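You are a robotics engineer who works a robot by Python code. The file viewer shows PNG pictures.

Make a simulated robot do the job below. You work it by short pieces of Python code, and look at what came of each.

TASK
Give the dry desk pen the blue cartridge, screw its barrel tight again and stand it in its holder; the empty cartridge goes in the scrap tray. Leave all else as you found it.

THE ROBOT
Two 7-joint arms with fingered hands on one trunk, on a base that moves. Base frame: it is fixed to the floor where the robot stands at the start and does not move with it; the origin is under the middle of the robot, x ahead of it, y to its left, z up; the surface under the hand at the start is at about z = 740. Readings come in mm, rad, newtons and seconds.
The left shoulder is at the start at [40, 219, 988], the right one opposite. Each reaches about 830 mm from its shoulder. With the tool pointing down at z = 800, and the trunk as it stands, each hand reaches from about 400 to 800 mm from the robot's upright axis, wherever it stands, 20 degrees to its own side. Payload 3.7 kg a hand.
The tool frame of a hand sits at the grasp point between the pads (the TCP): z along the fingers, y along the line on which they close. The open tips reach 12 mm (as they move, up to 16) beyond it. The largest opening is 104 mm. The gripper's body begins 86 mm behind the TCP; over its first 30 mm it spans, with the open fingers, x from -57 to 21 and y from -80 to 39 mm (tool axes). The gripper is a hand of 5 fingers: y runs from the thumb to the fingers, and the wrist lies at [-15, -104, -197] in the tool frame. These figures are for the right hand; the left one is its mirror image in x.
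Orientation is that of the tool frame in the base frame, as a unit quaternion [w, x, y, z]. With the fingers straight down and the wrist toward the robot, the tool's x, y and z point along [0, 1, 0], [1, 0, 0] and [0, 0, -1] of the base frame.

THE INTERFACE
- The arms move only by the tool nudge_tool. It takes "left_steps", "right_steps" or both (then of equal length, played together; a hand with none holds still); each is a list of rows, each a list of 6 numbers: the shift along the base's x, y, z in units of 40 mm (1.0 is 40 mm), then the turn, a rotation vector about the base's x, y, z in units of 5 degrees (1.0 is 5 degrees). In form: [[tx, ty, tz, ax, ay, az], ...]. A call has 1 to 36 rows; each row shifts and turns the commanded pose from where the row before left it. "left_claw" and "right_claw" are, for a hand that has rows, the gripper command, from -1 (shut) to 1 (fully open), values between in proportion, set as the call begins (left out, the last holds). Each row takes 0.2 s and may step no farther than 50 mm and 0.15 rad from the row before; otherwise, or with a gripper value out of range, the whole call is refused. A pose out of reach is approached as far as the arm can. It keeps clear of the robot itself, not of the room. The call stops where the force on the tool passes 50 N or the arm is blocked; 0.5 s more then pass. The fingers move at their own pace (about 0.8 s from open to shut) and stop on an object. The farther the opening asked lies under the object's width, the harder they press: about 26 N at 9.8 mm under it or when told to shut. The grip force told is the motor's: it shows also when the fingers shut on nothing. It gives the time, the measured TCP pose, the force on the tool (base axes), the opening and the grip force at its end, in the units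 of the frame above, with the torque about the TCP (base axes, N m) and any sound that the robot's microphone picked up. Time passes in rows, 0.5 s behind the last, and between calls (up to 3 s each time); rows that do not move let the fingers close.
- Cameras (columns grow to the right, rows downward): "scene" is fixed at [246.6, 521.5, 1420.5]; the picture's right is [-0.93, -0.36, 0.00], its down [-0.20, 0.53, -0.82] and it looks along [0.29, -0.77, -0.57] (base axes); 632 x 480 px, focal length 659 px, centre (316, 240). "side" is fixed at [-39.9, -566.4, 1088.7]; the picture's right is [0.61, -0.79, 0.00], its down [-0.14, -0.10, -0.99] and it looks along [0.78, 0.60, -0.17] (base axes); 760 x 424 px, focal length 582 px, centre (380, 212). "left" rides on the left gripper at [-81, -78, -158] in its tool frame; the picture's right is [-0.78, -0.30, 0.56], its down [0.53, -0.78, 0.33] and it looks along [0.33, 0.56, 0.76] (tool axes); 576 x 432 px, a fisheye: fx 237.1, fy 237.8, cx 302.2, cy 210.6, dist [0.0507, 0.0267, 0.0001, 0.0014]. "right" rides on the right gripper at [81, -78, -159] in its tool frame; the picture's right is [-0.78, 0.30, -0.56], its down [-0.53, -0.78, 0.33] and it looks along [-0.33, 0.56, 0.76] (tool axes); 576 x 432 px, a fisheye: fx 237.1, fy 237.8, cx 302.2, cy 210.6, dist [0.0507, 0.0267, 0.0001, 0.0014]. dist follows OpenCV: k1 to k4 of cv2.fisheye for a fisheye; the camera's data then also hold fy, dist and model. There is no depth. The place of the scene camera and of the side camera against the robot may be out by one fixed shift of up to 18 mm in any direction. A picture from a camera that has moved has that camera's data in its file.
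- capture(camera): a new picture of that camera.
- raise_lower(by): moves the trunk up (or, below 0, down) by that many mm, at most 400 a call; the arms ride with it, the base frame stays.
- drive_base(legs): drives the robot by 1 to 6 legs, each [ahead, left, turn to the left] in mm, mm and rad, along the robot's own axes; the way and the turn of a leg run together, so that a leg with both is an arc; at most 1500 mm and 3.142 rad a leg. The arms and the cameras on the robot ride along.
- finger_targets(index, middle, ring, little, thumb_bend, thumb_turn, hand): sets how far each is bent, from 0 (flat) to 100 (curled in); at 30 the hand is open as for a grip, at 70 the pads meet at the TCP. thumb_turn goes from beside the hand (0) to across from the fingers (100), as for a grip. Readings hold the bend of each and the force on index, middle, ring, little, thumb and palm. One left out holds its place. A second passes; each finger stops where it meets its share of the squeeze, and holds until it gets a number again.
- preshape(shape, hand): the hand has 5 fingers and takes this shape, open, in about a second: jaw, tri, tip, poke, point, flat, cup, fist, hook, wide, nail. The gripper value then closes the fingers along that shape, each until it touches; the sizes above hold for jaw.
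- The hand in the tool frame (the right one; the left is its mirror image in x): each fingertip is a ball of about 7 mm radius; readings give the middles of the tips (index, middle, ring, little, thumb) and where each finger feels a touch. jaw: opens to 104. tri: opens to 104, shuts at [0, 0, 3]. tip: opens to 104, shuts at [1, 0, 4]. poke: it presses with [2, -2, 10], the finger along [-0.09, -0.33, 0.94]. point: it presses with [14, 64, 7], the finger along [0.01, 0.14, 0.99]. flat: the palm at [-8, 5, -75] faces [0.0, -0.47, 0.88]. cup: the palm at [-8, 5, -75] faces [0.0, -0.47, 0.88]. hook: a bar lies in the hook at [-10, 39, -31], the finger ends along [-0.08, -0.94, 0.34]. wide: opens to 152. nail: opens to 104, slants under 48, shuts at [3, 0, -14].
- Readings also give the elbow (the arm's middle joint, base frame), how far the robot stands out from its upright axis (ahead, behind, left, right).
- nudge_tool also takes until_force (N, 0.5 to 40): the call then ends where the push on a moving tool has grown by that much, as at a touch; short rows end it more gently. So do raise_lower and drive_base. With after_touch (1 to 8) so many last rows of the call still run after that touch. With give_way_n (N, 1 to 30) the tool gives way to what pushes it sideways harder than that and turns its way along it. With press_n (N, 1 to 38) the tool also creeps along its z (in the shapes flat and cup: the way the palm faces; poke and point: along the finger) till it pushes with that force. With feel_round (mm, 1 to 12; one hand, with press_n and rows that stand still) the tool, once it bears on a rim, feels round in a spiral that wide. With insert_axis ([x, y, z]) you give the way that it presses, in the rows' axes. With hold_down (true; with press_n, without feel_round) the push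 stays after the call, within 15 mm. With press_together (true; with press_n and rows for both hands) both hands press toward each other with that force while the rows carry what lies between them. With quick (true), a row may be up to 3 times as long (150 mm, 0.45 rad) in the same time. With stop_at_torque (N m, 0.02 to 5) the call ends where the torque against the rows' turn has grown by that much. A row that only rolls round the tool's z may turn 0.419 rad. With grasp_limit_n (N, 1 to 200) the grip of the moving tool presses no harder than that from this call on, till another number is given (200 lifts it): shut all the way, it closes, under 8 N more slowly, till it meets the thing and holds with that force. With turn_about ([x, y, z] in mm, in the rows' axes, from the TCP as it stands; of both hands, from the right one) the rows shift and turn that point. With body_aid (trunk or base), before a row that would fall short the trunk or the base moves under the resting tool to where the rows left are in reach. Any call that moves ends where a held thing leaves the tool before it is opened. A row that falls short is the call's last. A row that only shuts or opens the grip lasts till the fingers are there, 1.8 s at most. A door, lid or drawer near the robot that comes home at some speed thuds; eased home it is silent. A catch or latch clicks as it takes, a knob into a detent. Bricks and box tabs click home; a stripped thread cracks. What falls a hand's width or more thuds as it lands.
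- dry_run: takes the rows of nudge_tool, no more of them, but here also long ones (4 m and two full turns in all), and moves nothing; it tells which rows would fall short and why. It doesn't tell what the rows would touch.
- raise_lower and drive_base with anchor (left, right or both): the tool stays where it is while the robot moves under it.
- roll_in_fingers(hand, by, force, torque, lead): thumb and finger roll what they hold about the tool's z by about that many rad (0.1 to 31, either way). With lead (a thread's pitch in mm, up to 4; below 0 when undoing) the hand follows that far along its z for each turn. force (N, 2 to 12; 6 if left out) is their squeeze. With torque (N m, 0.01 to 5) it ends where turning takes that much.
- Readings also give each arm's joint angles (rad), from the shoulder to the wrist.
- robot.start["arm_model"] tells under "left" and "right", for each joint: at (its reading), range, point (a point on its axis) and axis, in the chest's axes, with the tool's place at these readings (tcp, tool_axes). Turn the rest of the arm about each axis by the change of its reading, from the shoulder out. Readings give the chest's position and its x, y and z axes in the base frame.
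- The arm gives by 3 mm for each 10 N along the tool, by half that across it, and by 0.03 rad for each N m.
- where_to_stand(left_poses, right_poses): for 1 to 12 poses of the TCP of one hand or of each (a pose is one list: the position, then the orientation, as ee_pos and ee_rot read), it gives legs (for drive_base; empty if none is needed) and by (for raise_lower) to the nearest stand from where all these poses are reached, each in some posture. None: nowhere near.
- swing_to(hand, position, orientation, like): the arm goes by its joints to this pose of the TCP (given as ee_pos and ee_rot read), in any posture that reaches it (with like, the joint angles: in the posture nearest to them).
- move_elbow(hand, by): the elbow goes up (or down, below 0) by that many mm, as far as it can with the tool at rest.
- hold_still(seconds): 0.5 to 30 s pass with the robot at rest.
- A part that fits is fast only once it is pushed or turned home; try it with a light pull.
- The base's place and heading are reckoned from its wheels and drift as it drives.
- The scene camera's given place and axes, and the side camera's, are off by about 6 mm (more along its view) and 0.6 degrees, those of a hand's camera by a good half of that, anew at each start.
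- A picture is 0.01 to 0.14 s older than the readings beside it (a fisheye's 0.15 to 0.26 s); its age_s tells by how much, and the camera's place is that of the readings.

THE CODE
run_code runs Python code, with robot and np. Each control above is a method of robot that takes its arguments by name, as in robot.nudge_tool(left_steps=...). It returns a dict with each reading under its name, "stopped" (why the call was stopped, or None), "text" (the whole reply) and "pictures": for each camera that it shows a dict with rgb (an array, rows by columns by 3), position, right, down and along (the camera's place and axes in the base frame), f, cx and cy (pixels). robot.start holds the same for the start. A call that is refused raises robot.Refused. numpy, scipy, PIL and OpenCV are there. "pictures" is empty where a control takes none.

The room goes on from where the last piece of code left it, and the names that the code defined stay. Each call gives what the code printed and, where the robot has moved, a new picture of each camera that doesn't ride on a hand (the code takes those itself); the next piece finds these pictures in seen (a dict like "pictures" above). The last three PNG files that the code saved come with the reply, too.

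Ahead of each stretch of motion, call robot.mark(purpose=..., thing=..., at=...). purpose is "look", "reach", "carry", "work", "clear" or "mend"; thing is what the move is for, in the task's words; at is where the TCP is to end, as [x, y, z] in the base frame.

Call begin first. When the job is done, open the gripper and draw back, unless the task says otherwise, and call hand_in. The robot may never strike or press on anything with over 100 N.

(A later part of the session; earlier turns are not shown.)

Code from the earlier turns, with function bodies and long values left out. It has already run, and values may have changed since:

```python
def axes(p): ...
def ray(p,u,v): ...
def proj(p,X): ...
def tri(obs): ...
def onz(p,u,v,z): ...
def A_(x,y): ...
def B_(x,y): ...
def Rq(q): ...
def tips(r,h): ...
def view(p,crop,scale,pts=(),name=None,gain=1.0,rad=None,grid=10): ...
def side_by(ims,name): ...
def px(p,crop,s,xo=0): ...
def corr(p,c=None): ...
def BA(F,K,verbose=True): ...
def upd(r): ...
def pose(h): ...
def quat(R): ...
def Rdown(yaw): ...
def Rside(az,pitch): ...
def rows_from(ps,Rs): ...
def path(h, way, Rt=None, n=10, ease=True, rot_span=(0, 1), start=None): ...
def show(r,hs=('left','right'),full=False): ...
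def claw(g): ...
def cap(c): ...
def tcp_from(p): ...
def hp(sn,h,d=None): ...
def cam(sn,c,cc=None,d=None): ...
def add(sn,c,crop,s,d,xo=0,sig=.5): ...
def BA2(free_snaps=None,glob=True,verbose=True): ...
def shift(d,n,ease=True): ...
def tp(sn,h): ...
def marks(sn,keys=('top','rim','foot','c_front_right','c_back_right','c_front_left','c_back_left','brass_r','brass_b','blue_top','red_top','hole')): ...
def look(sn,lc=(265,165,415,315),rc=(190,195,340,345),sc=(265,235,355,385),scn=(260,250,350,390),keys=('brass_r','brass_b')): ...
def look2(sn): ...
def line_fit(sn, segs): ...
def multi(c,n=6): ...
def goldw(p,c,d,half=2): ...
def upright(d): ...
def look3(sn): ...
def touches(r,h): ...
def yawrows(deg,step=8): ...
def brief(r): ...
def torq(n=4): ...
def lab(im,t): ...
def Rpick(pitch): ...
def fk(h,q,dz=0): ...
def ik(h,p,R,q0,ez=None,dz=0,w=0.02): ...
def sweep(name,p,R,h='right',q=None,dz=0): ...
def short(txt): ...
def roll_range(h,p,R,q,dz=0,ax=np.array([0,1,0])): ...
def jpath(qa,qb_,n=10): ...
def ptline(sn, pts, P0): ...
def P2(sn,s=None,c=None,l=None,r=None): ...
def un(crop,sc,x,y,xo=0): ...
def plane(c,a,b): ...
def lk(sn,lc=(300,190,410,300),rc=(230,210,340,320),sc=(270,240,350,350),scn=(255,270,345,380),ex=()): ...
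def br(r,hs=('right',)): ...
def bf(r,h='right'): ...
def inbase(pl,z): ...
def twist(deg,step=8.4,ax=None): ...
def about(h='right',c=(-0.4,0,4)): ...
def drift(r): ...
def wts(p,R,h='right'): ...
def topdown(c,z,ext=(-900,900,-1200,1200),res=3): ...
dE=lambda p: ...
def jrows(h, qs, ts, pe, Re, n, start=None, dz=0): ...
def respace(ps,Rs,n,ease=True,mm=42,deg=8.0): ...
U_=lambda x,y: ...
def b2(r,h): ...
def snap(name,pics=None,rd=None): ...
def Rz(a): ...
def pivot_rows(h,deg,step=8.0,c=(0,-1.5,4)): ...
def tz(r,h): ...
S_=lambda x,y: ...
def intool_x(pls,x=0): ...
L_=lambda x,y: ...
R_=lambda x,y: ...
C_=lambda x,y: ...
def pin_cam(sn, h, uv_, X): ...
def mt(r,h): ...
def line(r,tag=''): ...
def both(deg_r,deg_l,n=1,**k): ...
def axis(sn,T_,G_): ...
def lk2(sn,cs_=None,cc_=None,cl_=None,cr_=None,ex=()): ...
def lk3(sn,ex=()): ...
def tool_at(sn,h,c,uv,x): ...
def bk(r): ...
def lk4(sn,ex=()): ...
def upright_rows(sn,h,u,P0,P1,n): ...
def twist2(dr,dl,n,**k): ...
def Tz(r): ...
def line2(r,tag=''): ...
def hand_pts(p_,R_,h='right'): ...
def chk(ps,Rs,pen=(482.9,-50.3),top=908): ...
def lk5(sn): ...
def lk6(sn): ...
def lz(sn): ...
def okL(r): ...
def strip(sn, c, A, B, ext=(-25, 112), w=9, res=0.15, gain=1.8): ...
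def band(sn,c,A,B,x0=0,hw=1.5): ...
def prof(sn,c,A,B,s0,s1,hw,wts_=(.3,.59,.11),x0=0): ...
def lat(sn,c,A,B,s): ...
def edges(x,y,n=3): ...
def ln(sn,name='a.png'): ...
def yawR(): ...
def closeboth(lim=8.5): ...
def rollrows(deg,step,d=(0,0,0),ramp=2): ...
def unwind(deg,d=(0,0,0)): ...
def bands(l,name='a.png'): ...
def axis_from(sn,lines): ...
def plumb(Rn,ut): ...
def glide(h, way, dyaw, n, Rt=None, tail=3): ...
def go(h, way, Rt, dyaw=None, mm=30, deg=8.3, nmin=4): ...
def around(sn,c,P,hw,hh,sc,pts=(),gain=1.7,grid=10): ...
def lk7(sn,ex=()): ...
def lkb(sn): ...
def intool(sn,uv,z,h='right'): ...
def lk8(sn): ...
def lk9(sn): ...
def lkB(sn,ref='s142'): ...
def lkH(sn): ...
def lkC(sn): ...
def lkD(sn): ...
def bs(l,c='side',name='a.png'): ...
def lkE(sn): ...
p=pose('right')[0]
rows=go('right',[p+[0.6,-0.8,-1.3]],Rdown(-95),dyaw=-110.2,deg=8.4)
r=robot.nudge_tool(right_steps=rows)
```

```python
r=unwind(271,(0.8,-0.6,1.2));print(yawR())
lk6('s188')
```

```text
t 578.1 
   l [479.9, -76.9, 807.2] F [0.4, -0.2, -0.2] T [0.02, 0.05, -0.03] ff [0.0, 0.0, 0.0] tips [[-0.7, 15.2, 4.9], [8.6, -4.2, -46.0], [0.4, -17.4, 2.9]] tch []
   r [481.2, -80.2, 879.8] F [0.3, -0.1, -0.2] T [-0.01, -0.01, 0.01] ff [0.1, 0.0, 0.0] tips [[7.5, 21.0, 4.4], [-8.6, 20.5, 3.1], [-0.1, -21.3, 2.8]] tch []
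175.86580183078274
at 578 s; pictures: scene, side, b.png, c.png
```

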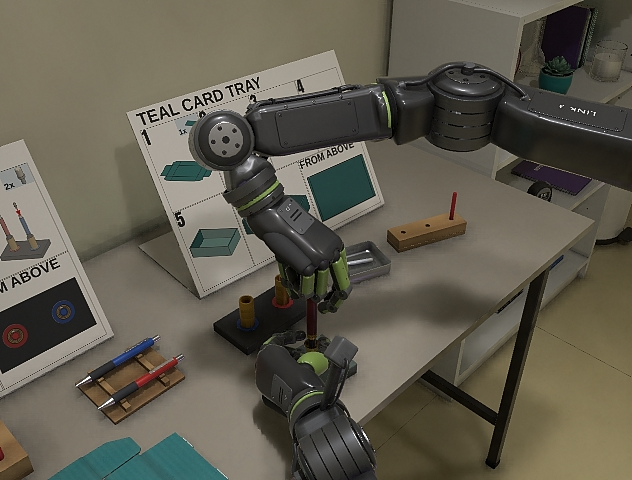

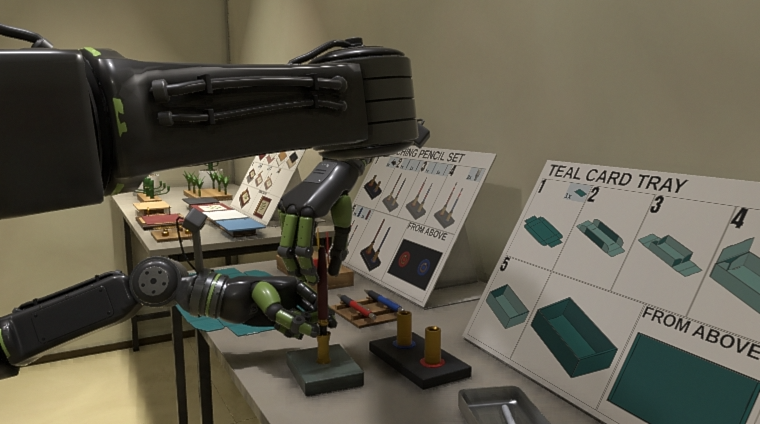

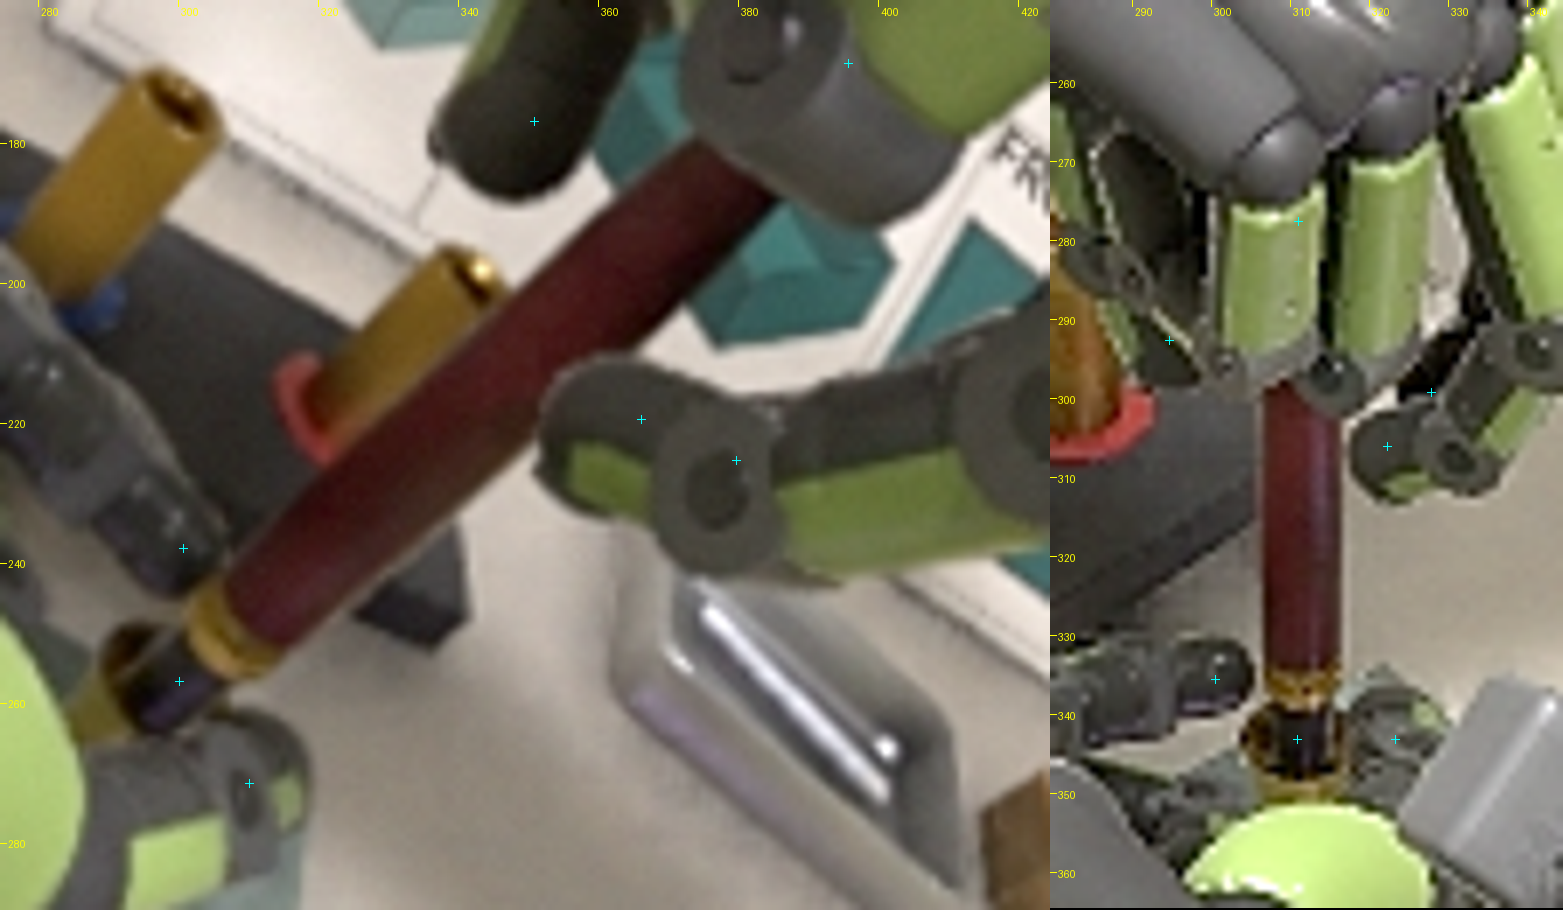

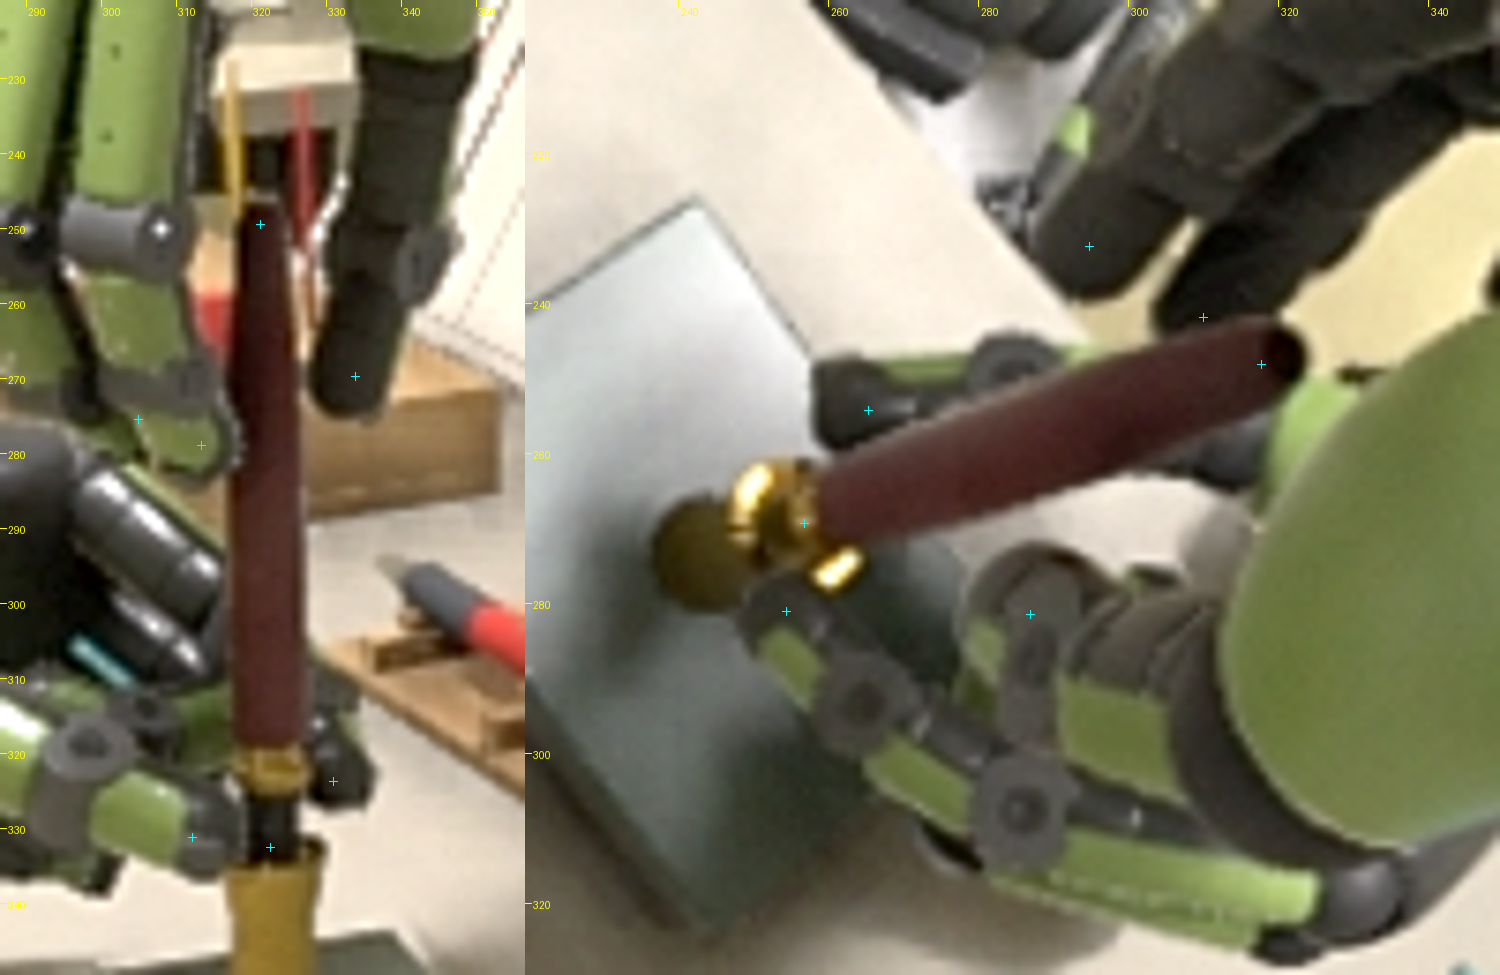

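```python
r=closeboth(8.5);f=r['right_finger forces']
if okL(r) and min(f[0],f[1],f[4])>1.5:
    r=robot.nudge_tool(right_steps=rollrows(-271,14,(0,0,-1.4)));upd(r);br(r,('left','right'));print(yawR())
lk6('s189');bs(['s122','s186','s187','s188','s189'],'side','a.png')
```

```text
t 581.5 
   l [479.7, -77.8, 808.0] F [-0.29, -0.72, -0.04] T [-0.01, 0.03, 0.0] ff [7.5, 0.0, 7.4] tips [[-1.2, 10.3, 4.1], [9.2, -2.3, -58.4], [-0.2, -11.3, 3.1]] tch [[-2.4, 6.3, 2.9], [-0.3, -4.5, 3.4]]
   r [480.6, -80.8, 880.2] F [-0.19, 0.28, 0.03] T [0.01, 0.03, -0.04] ff [6.5, 0.0, 6.5] tips [[8.9, 11.7, 5.1], [-9.1, 1.7, 1.0], [-0.8, -10.1, 2.0]] tch [[6.8, 7.1, 3.6], [1.2, -4.9, 1.8]]
at 582 s; pictures: scene, side, b.png, c.png, a.png
```

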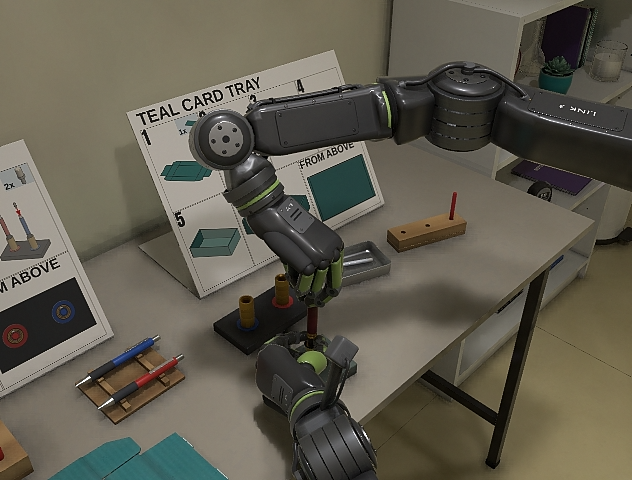

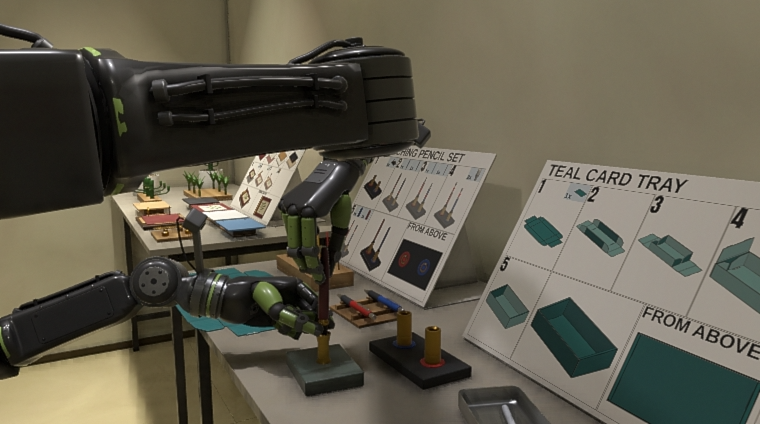

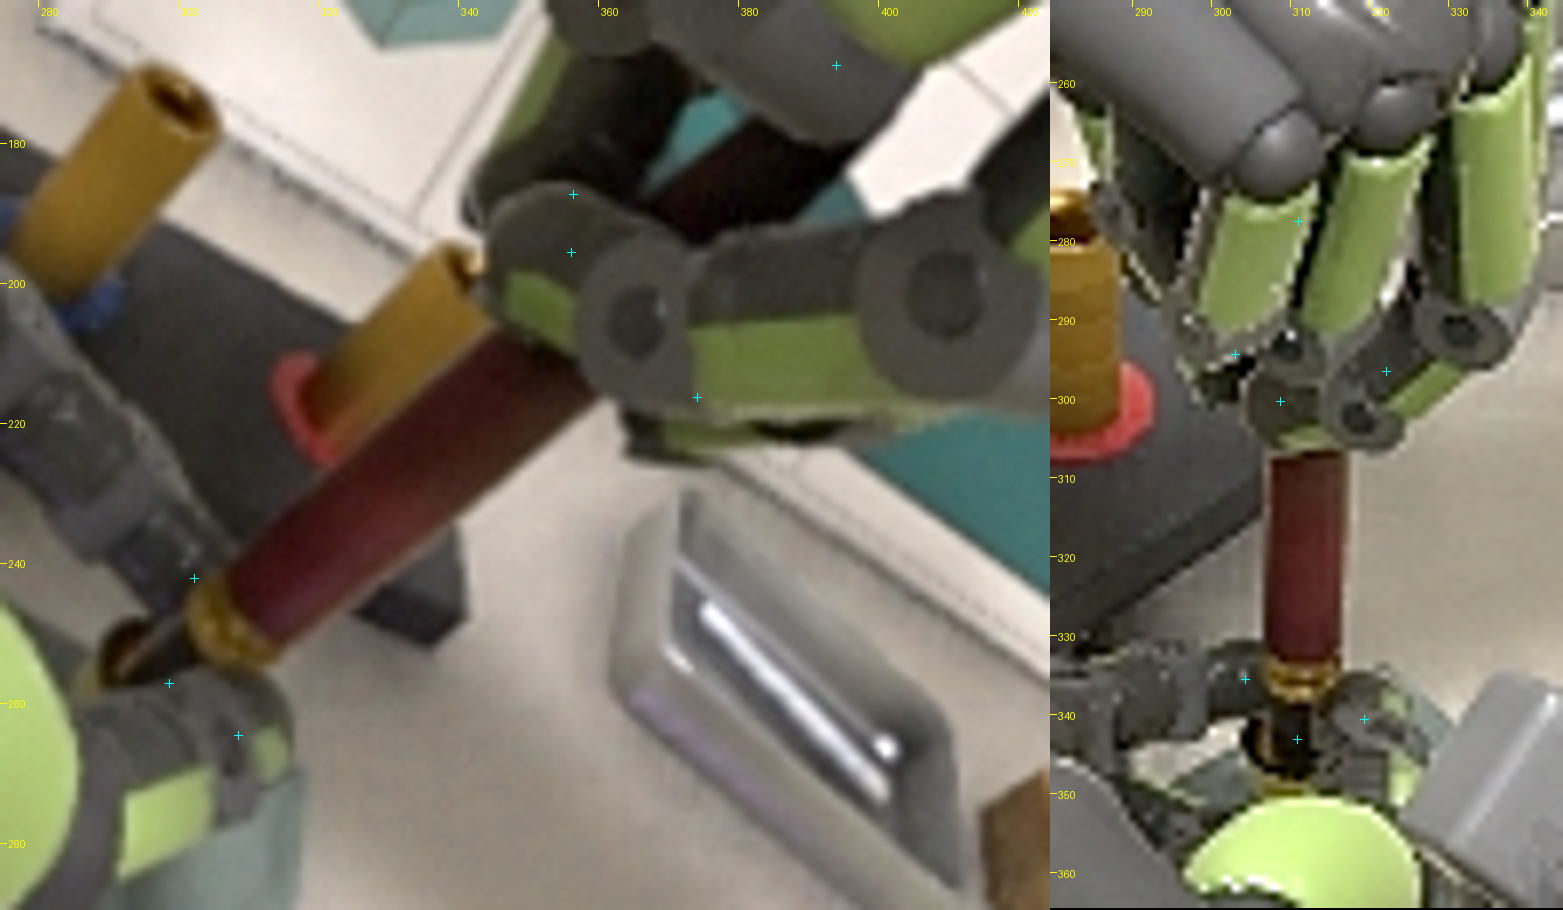

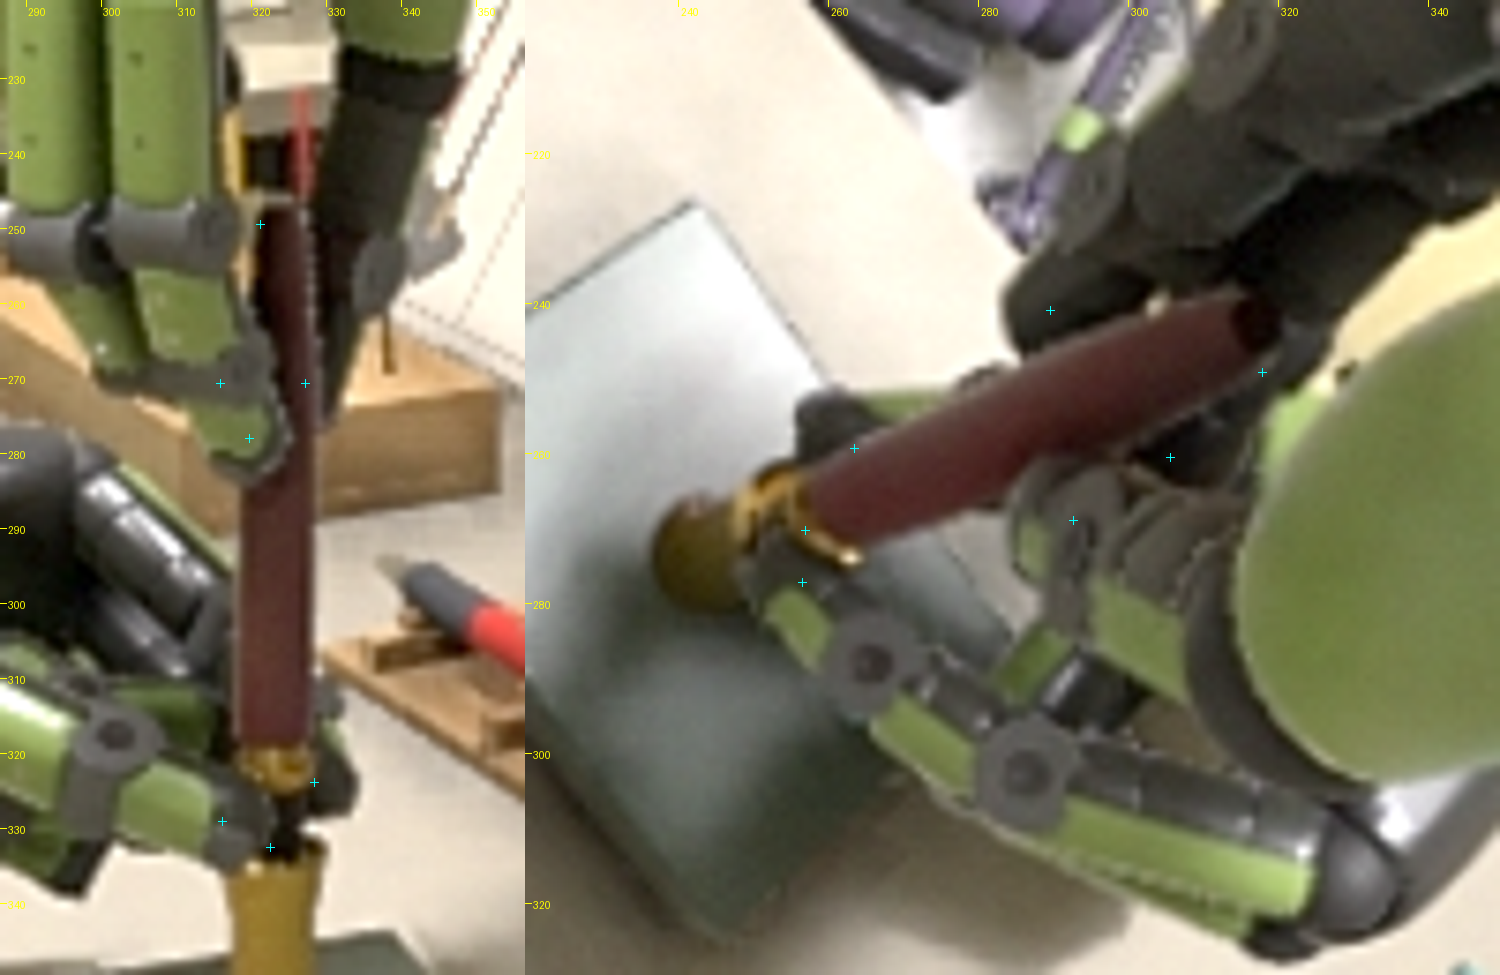

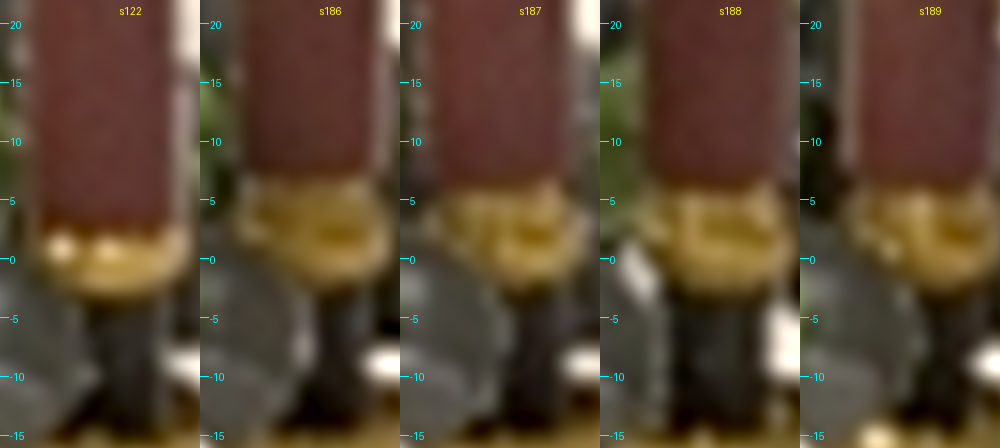

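```python
for s_,uv,uv2 in (('s187',(325,252.5),(264,268)),('s188',(320.3,247.3),(262,266.5)),('s189',(317,242),(260.5,266))):
    print(s_,intool(s_,uv,-31),intool(s_,uv2,62))
print(pose('left')[1].as_matrix().round(2),pose('right')[1].as_matrix().round(2))
```

```text
s187 [ -4.28  -0.72 -31.  ] [ 0.13 -0.17 62.  ]
s188 [  0.74   0.83 -31.  ] [ 2.75  0.2  62.  ]
s189 [  4.61   3.04 -31.  ] [ 4.44 -0.11 62.  ]
[[ 0.    1.    0.  ]
 [ 0.32  0.   -0.95]
 [-0.95  0.   -0.32]] [[-0.07 -1.   -0.  ]
 [-1.    0.07 -0.  ]
 [ 0.    0.   -1.  ]]
at 582 s; pictures: none, as the robot has not moved
```

```python
r=robot.nudge_tool(right_steps=[[0]*6]+shift([-0.9,-3.0,0],2),left_steps=[[0]*6]+shift([0.3,-1.5,0],2),right_claw=claw(24),left_claw=claw(16));upd(r)
r=closeboth(8.5);f=r['right_finger forces']
if okL(r) and min(f[0],f[1],f[4])>1.5:
    r=robot.nudge_tool(right_steps=rollrows(-271,14,(0.8,1.5,-1.4)));upd(r);br(r,('left','right'));print(yawR())
lk6('s190');bs(['s122','s186','s187','s188','s190'],'side','a.png')
```

```text
t 584.9 
   l [481.3, -81.6, 806.2] F [-0.41, -1.06, 0.11] T [0.03, 0.03, -0.01] ff [6.6, 0.0, 7.4] tips [[-1.3, 9.3, 2.6], [8.1, -3.0, -56.2], [0.4, -10.2, 2.9]] tch [[-0.9, 5.2, 1.6], [0.2, -5.5, 1.6]]
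   r [480.9, -84.7, 880.5] F [-0.04, 0.27, 0.1] T [0.01, -0.03, -0.01] ff [1.8, 4.4, 4.8] tips [[8.2, 6.3, 3.8], [-7.6, 8.7, 4.4], [1.0, -12.8, 2.2]] tch [[3.8, 1.1, 4.0], [-4.2, 3.7, 3.0], [-1.0, -8.0, 2.5]]
at 585 s; pictures: scene, side, b.png, c.png, a.png
```

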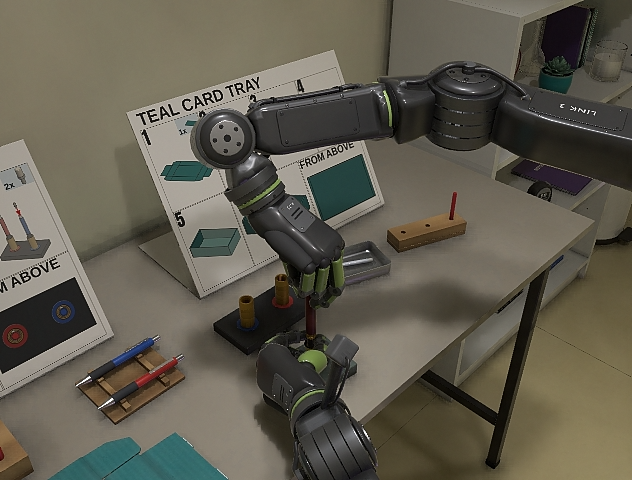

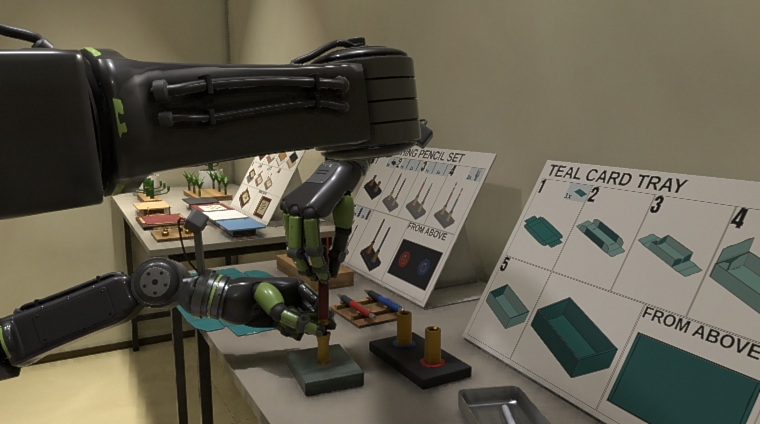

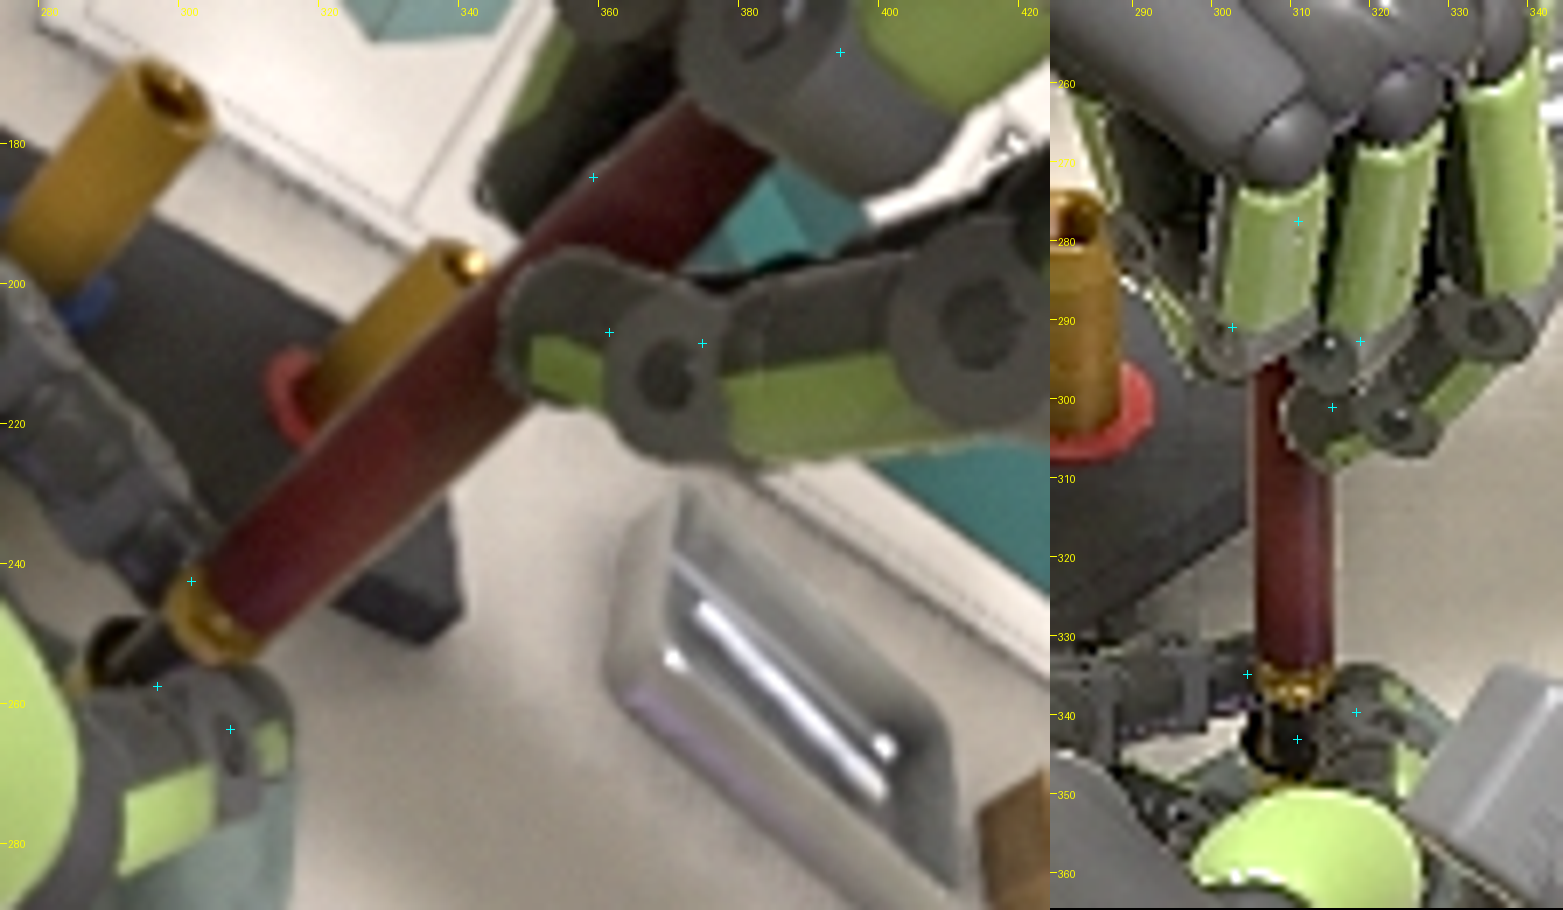

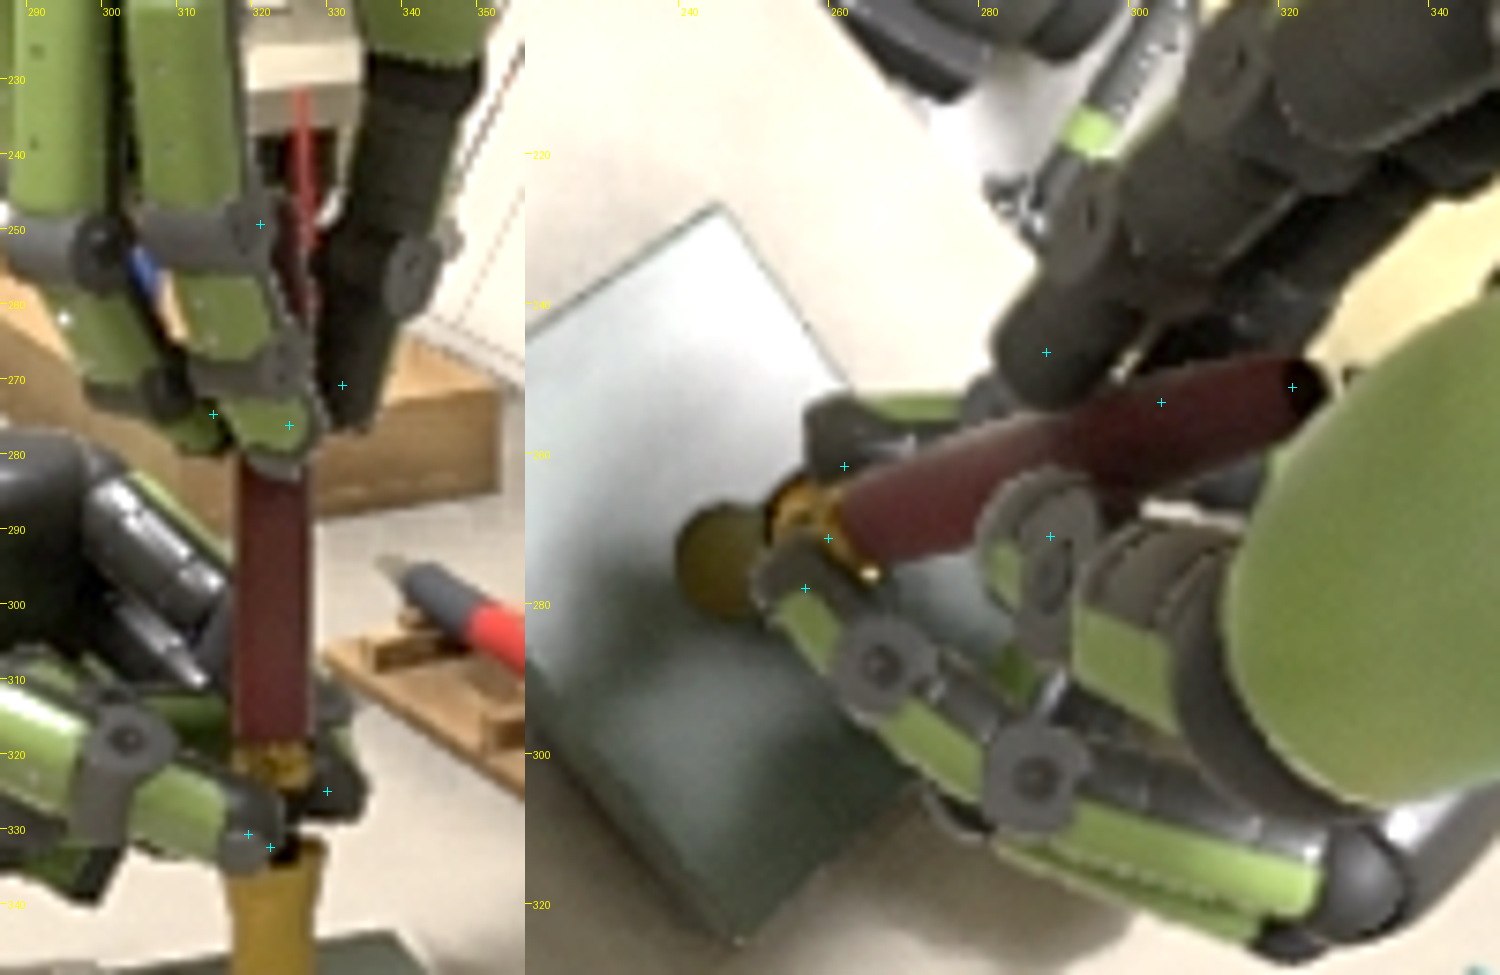

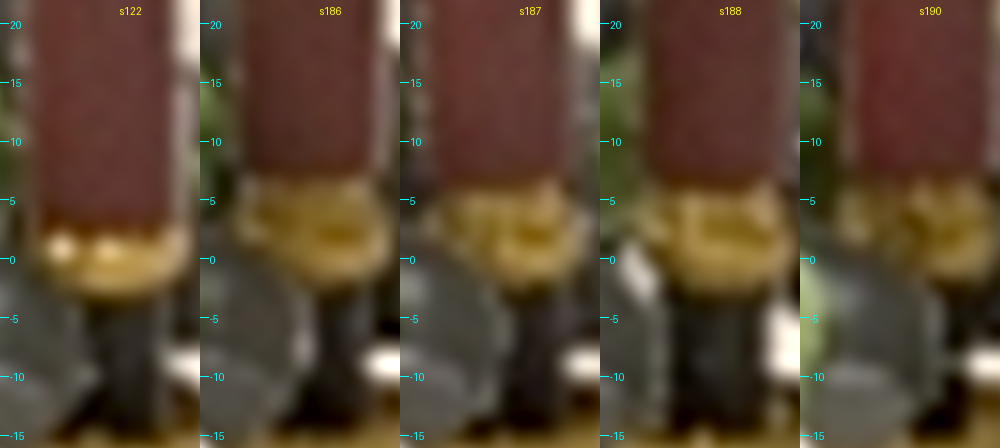

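```python
r=robot.nudge_tool(right_steps=rollrows(-271,14,(0.5,1.5,-1.4)));upd(r);br(r,('left','right'));print(yawR())
lk6('s191');bs(['s122','s186','s187','s190','s191'],'side','a.png')
```

```text
t 589.6 
   l [481.1, -81.1, 806.2] F [-2.2, -0.6, 0.1] T [0.01, -0.02, -0.03] ff [6.0, 0.1, 7.7] tips [[-1.3, 9.3, 2.6], [7.7, -2.3, -59.2], [-1.5, -10.4, 2.7]] tch [[-0.8, 4.8, 2.7], [-1.0, -5.5, 1.9]]
   r [481.0, -82.1, 877.7] F [-0.6, -0.9, 0.6] T [0.05, -0.01, -0.01] ff [0.9, 4.8, 5.5] tips [[9.1, 5.9, 3.3], [-8.9, 7.9, 4.0], [-0.6, -13.5, 3.0]] tch [[4.7, 2.9, 3.2], [-5.3, 4.6, 3.8], [-0.9, -8.4, 2.8]]
-95.15808220442545
at 590 s; pictures: scene, side, b.png, c.png, a.png
```

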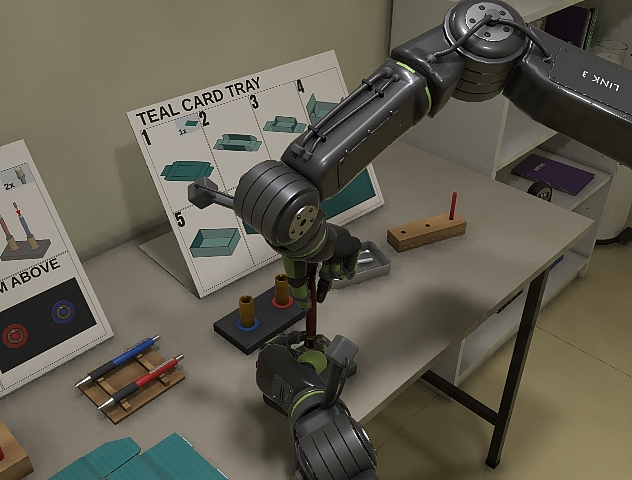

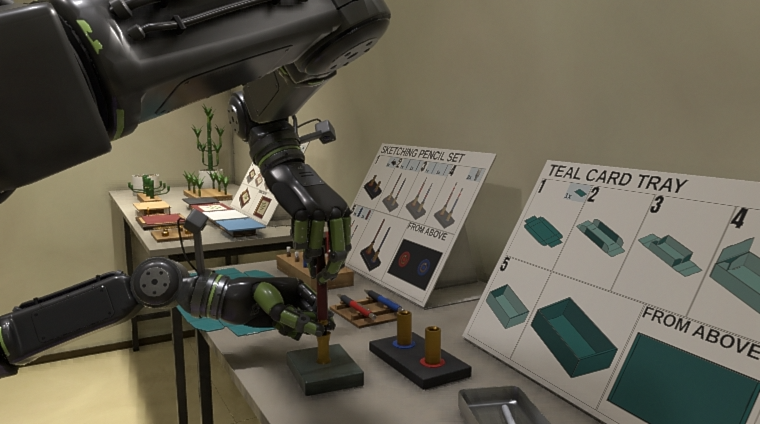

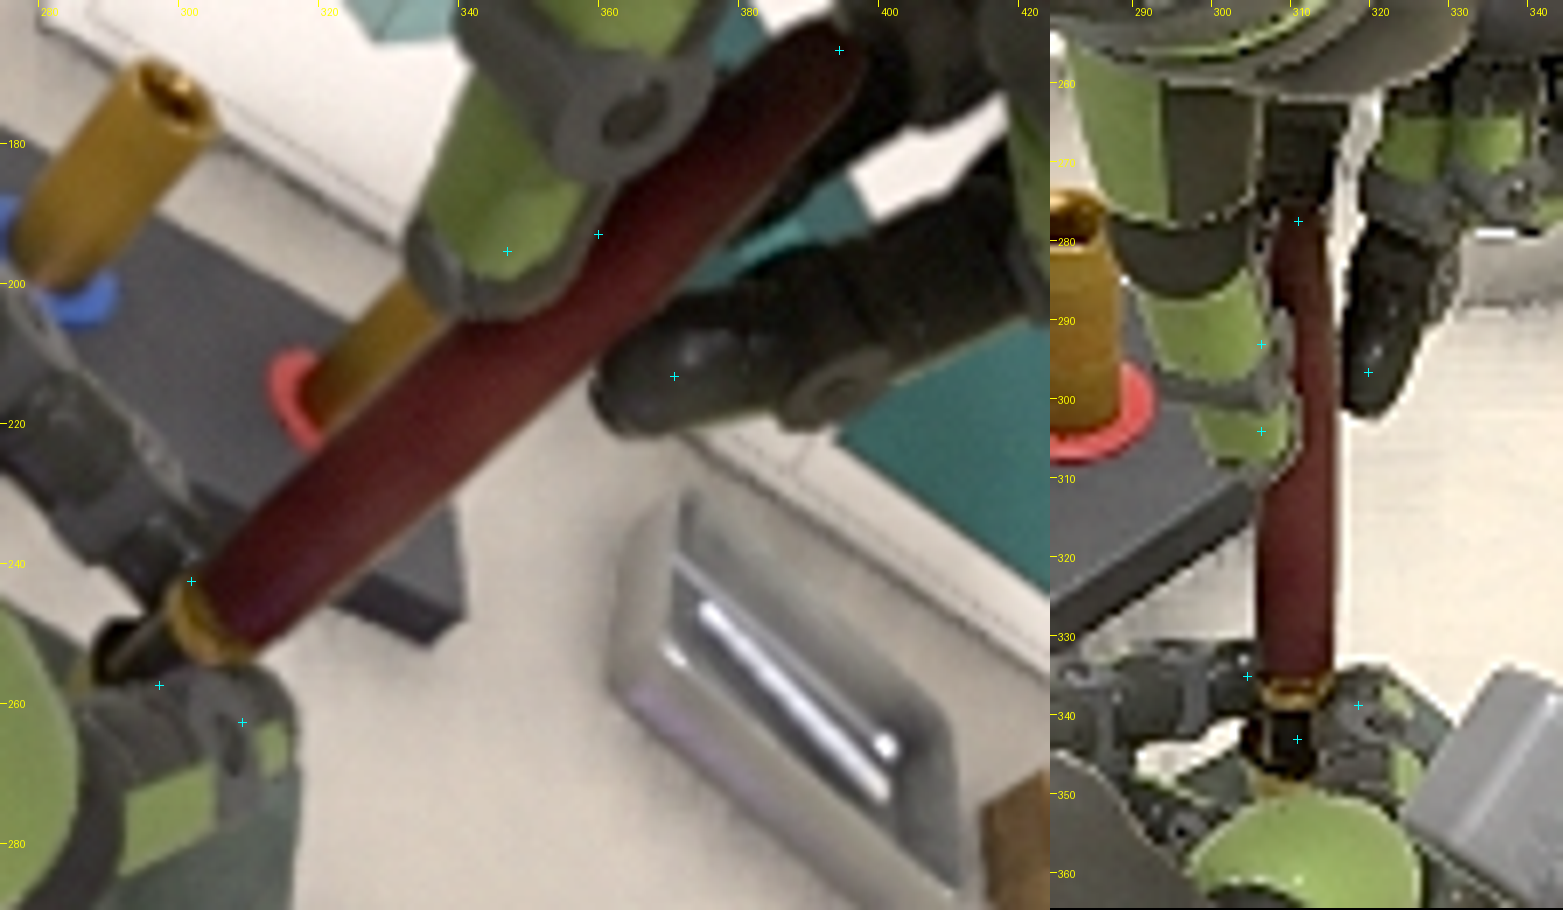

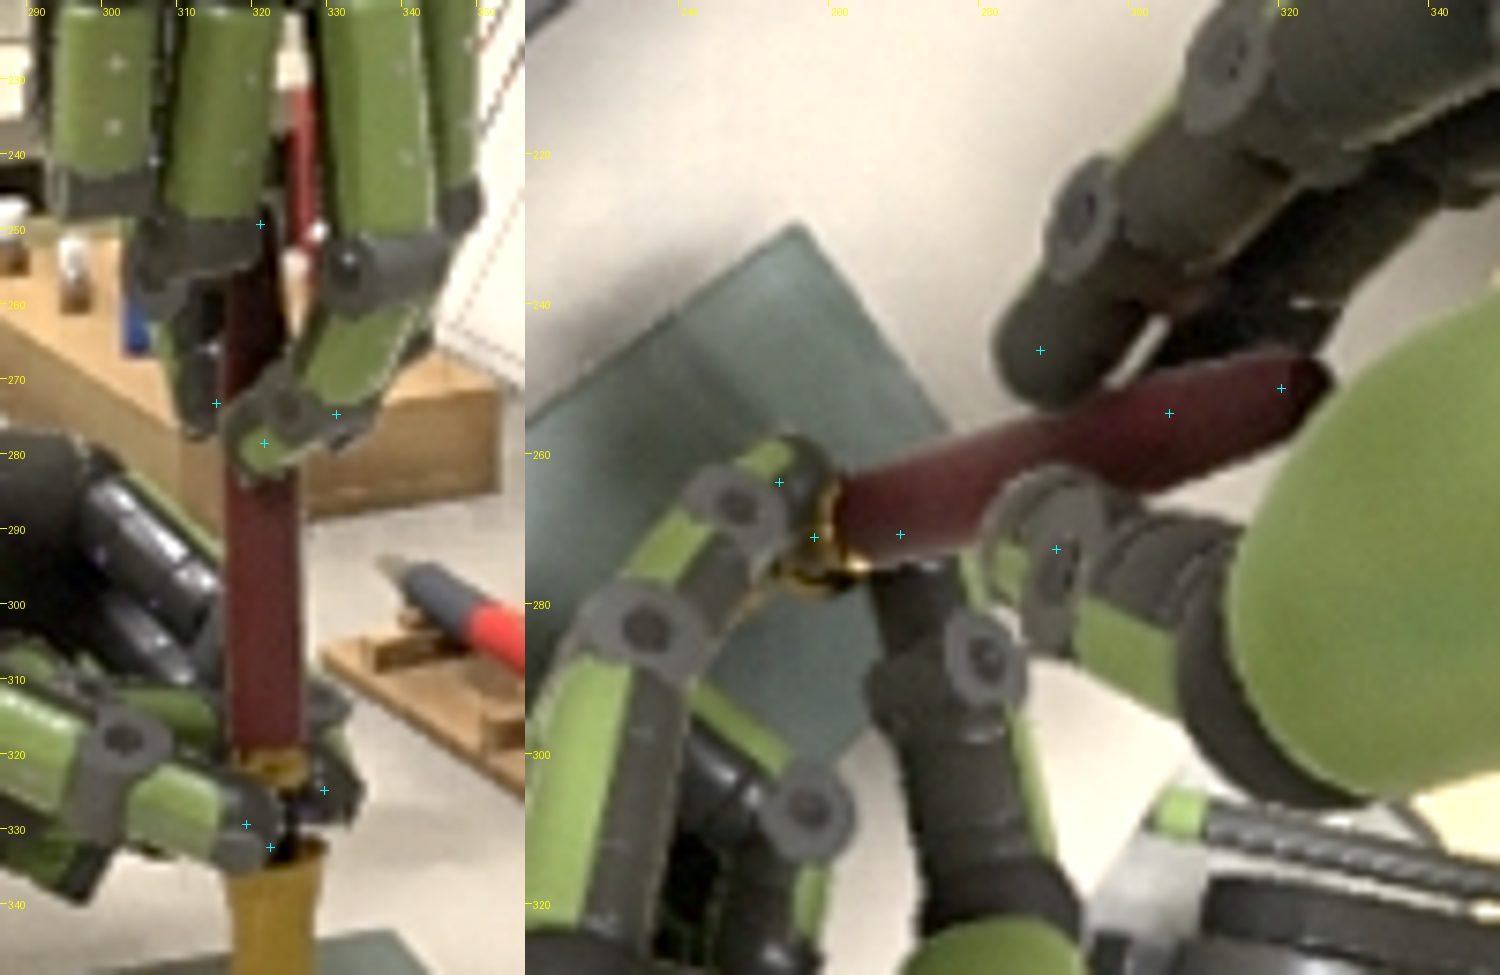

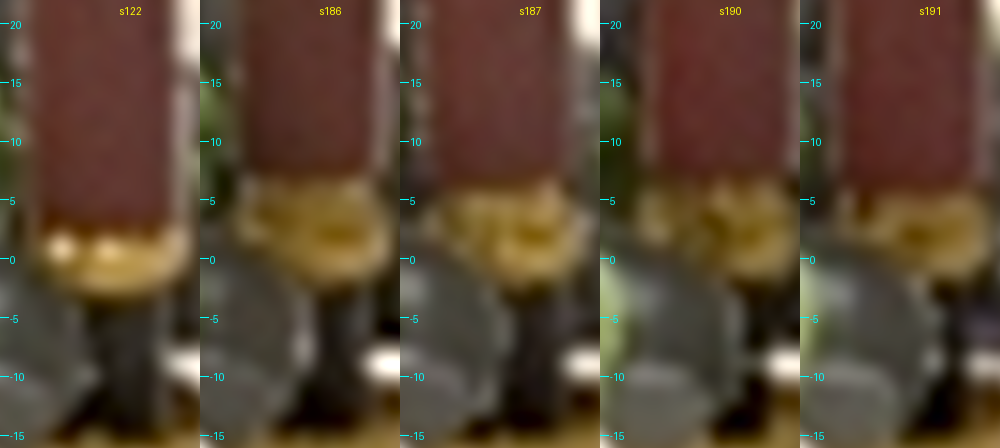

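```python
def unw2(deg,d,dl):
    Rr=[[0]*6]+rollrows(deg,19,d);Ll=[[0]*6]*2+shift(dl,1)+[[0]*6]*(len(Rr)-3)
    r=robot.nudge_tool(right_steps=Rr,left_steps=Ll,right_claw=claw(25),left_claw=claw(16));upd(r);br(r,('left','right'));return r
def okL2(r):
    t=touches(r,'left')
    if not t or not t[0] or not t[4]: return False
    z=(t[0][2]+t[4][2])/2
    return 1.3<z<4.9 and np.linalg.norm(r['left_contact_force'][:2])<2.8
r=unw2(271,(-0.5,-1.5,0),(-0.9,1.2,0));snap('s192a')
r=closeboth(8.5);f=r['right_finger forces']
if okL2(r) and min(f[0],f[1],f[4])>1.0:
    r=robot.nudge_tool(right_steps=rollrows(-271,14,(0.5,1.5,-1.4)));upd(r);br(r,('left','right'));print(yawR())
lk6('s192');bs(['s122','s188','s191','s192a','s192'],'side','a.png')
```

```text
t 594.4 
   l [479.8, -77.3, 806.0] F [-1.0, 0.2, -0.1] T [-0.02, 0.0, 0.01] ff [0.0, 0.1, 0.0] tips [[-0.8, 14.8, 3.6], [8.8, -4.1, -47.6], [0.9, -15.2, 2.8]] tch []
   r [479.1, -83.0, 878.9] F [0.4, -0.2, -0.2] T [0.0, -0.02, 0.0] ff [0.0, 0.1, 0.0] tips [[9.1, 19.4, 4.2], [-9.2, 19.4, 3.8], [-0.5, -21.1, 2.8]] tch []
t 596.3 
   l [479.3, -79.3, 807.2] F [-0.03, -1.11, 0.04] T [-0.05, 0.0, -0.01] ff [8.3, 0.0, 8.2] tips [[-1.1, 9.8, 4.2], [8.7, -3.1, -57.5], [-0.5, -9.8, 2.4]] tch [[-1.4, 5.7, 3.1], [0.2, -4.1, 1.7]]
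   r [480.3, -84.6, 877.1] F [-0.06, 0.06, 0.15] T [-0.03, 0.02, 0.0] ff [3.5, 4.5, 7.0] tips [[8.9, 7.4, 3.5], [-9.2, 7.9, 4.3], [0.4, -12.4, 2.8]] tch [[5.0, 3.4, 4.2], [-4.9, 5.3, 4.3], [0.3, -6.4, 2.9]]
t 600.9 
   l [479.2, -79.0, 807.0] F [-0.2, -1.7, -1.6] T [0.03, 0.0, 0.0] ff [8.5, 0.1, 8.5] tips [[-1.1, 9.8, 4.2], [9.3, -2.1, -57.9], [-1.2, -10.1, 3.6]] tch [[-0.8, 5.8, 3.3], [-0.8, -4.8, 2.6]]
   r [480.0, -81.2, 875.4] F [0.2, -0.5, 2.3] T [0.0, -0.01, 0.02] ff [4.3, 5.6, 7.8] tips [[8.9, 7.4, 3.5], [-9.2, 7.9, 4.3], [0.9, -12.3, 2.5]] tch [[4.5, 2.6, 3.8], [-4.4, 4.3, 4.9], [1.1, -7.1, 2.7]]
-95.0439300510851
at 601 s; pictures: scene, side, b.png, c.png, a.png
```

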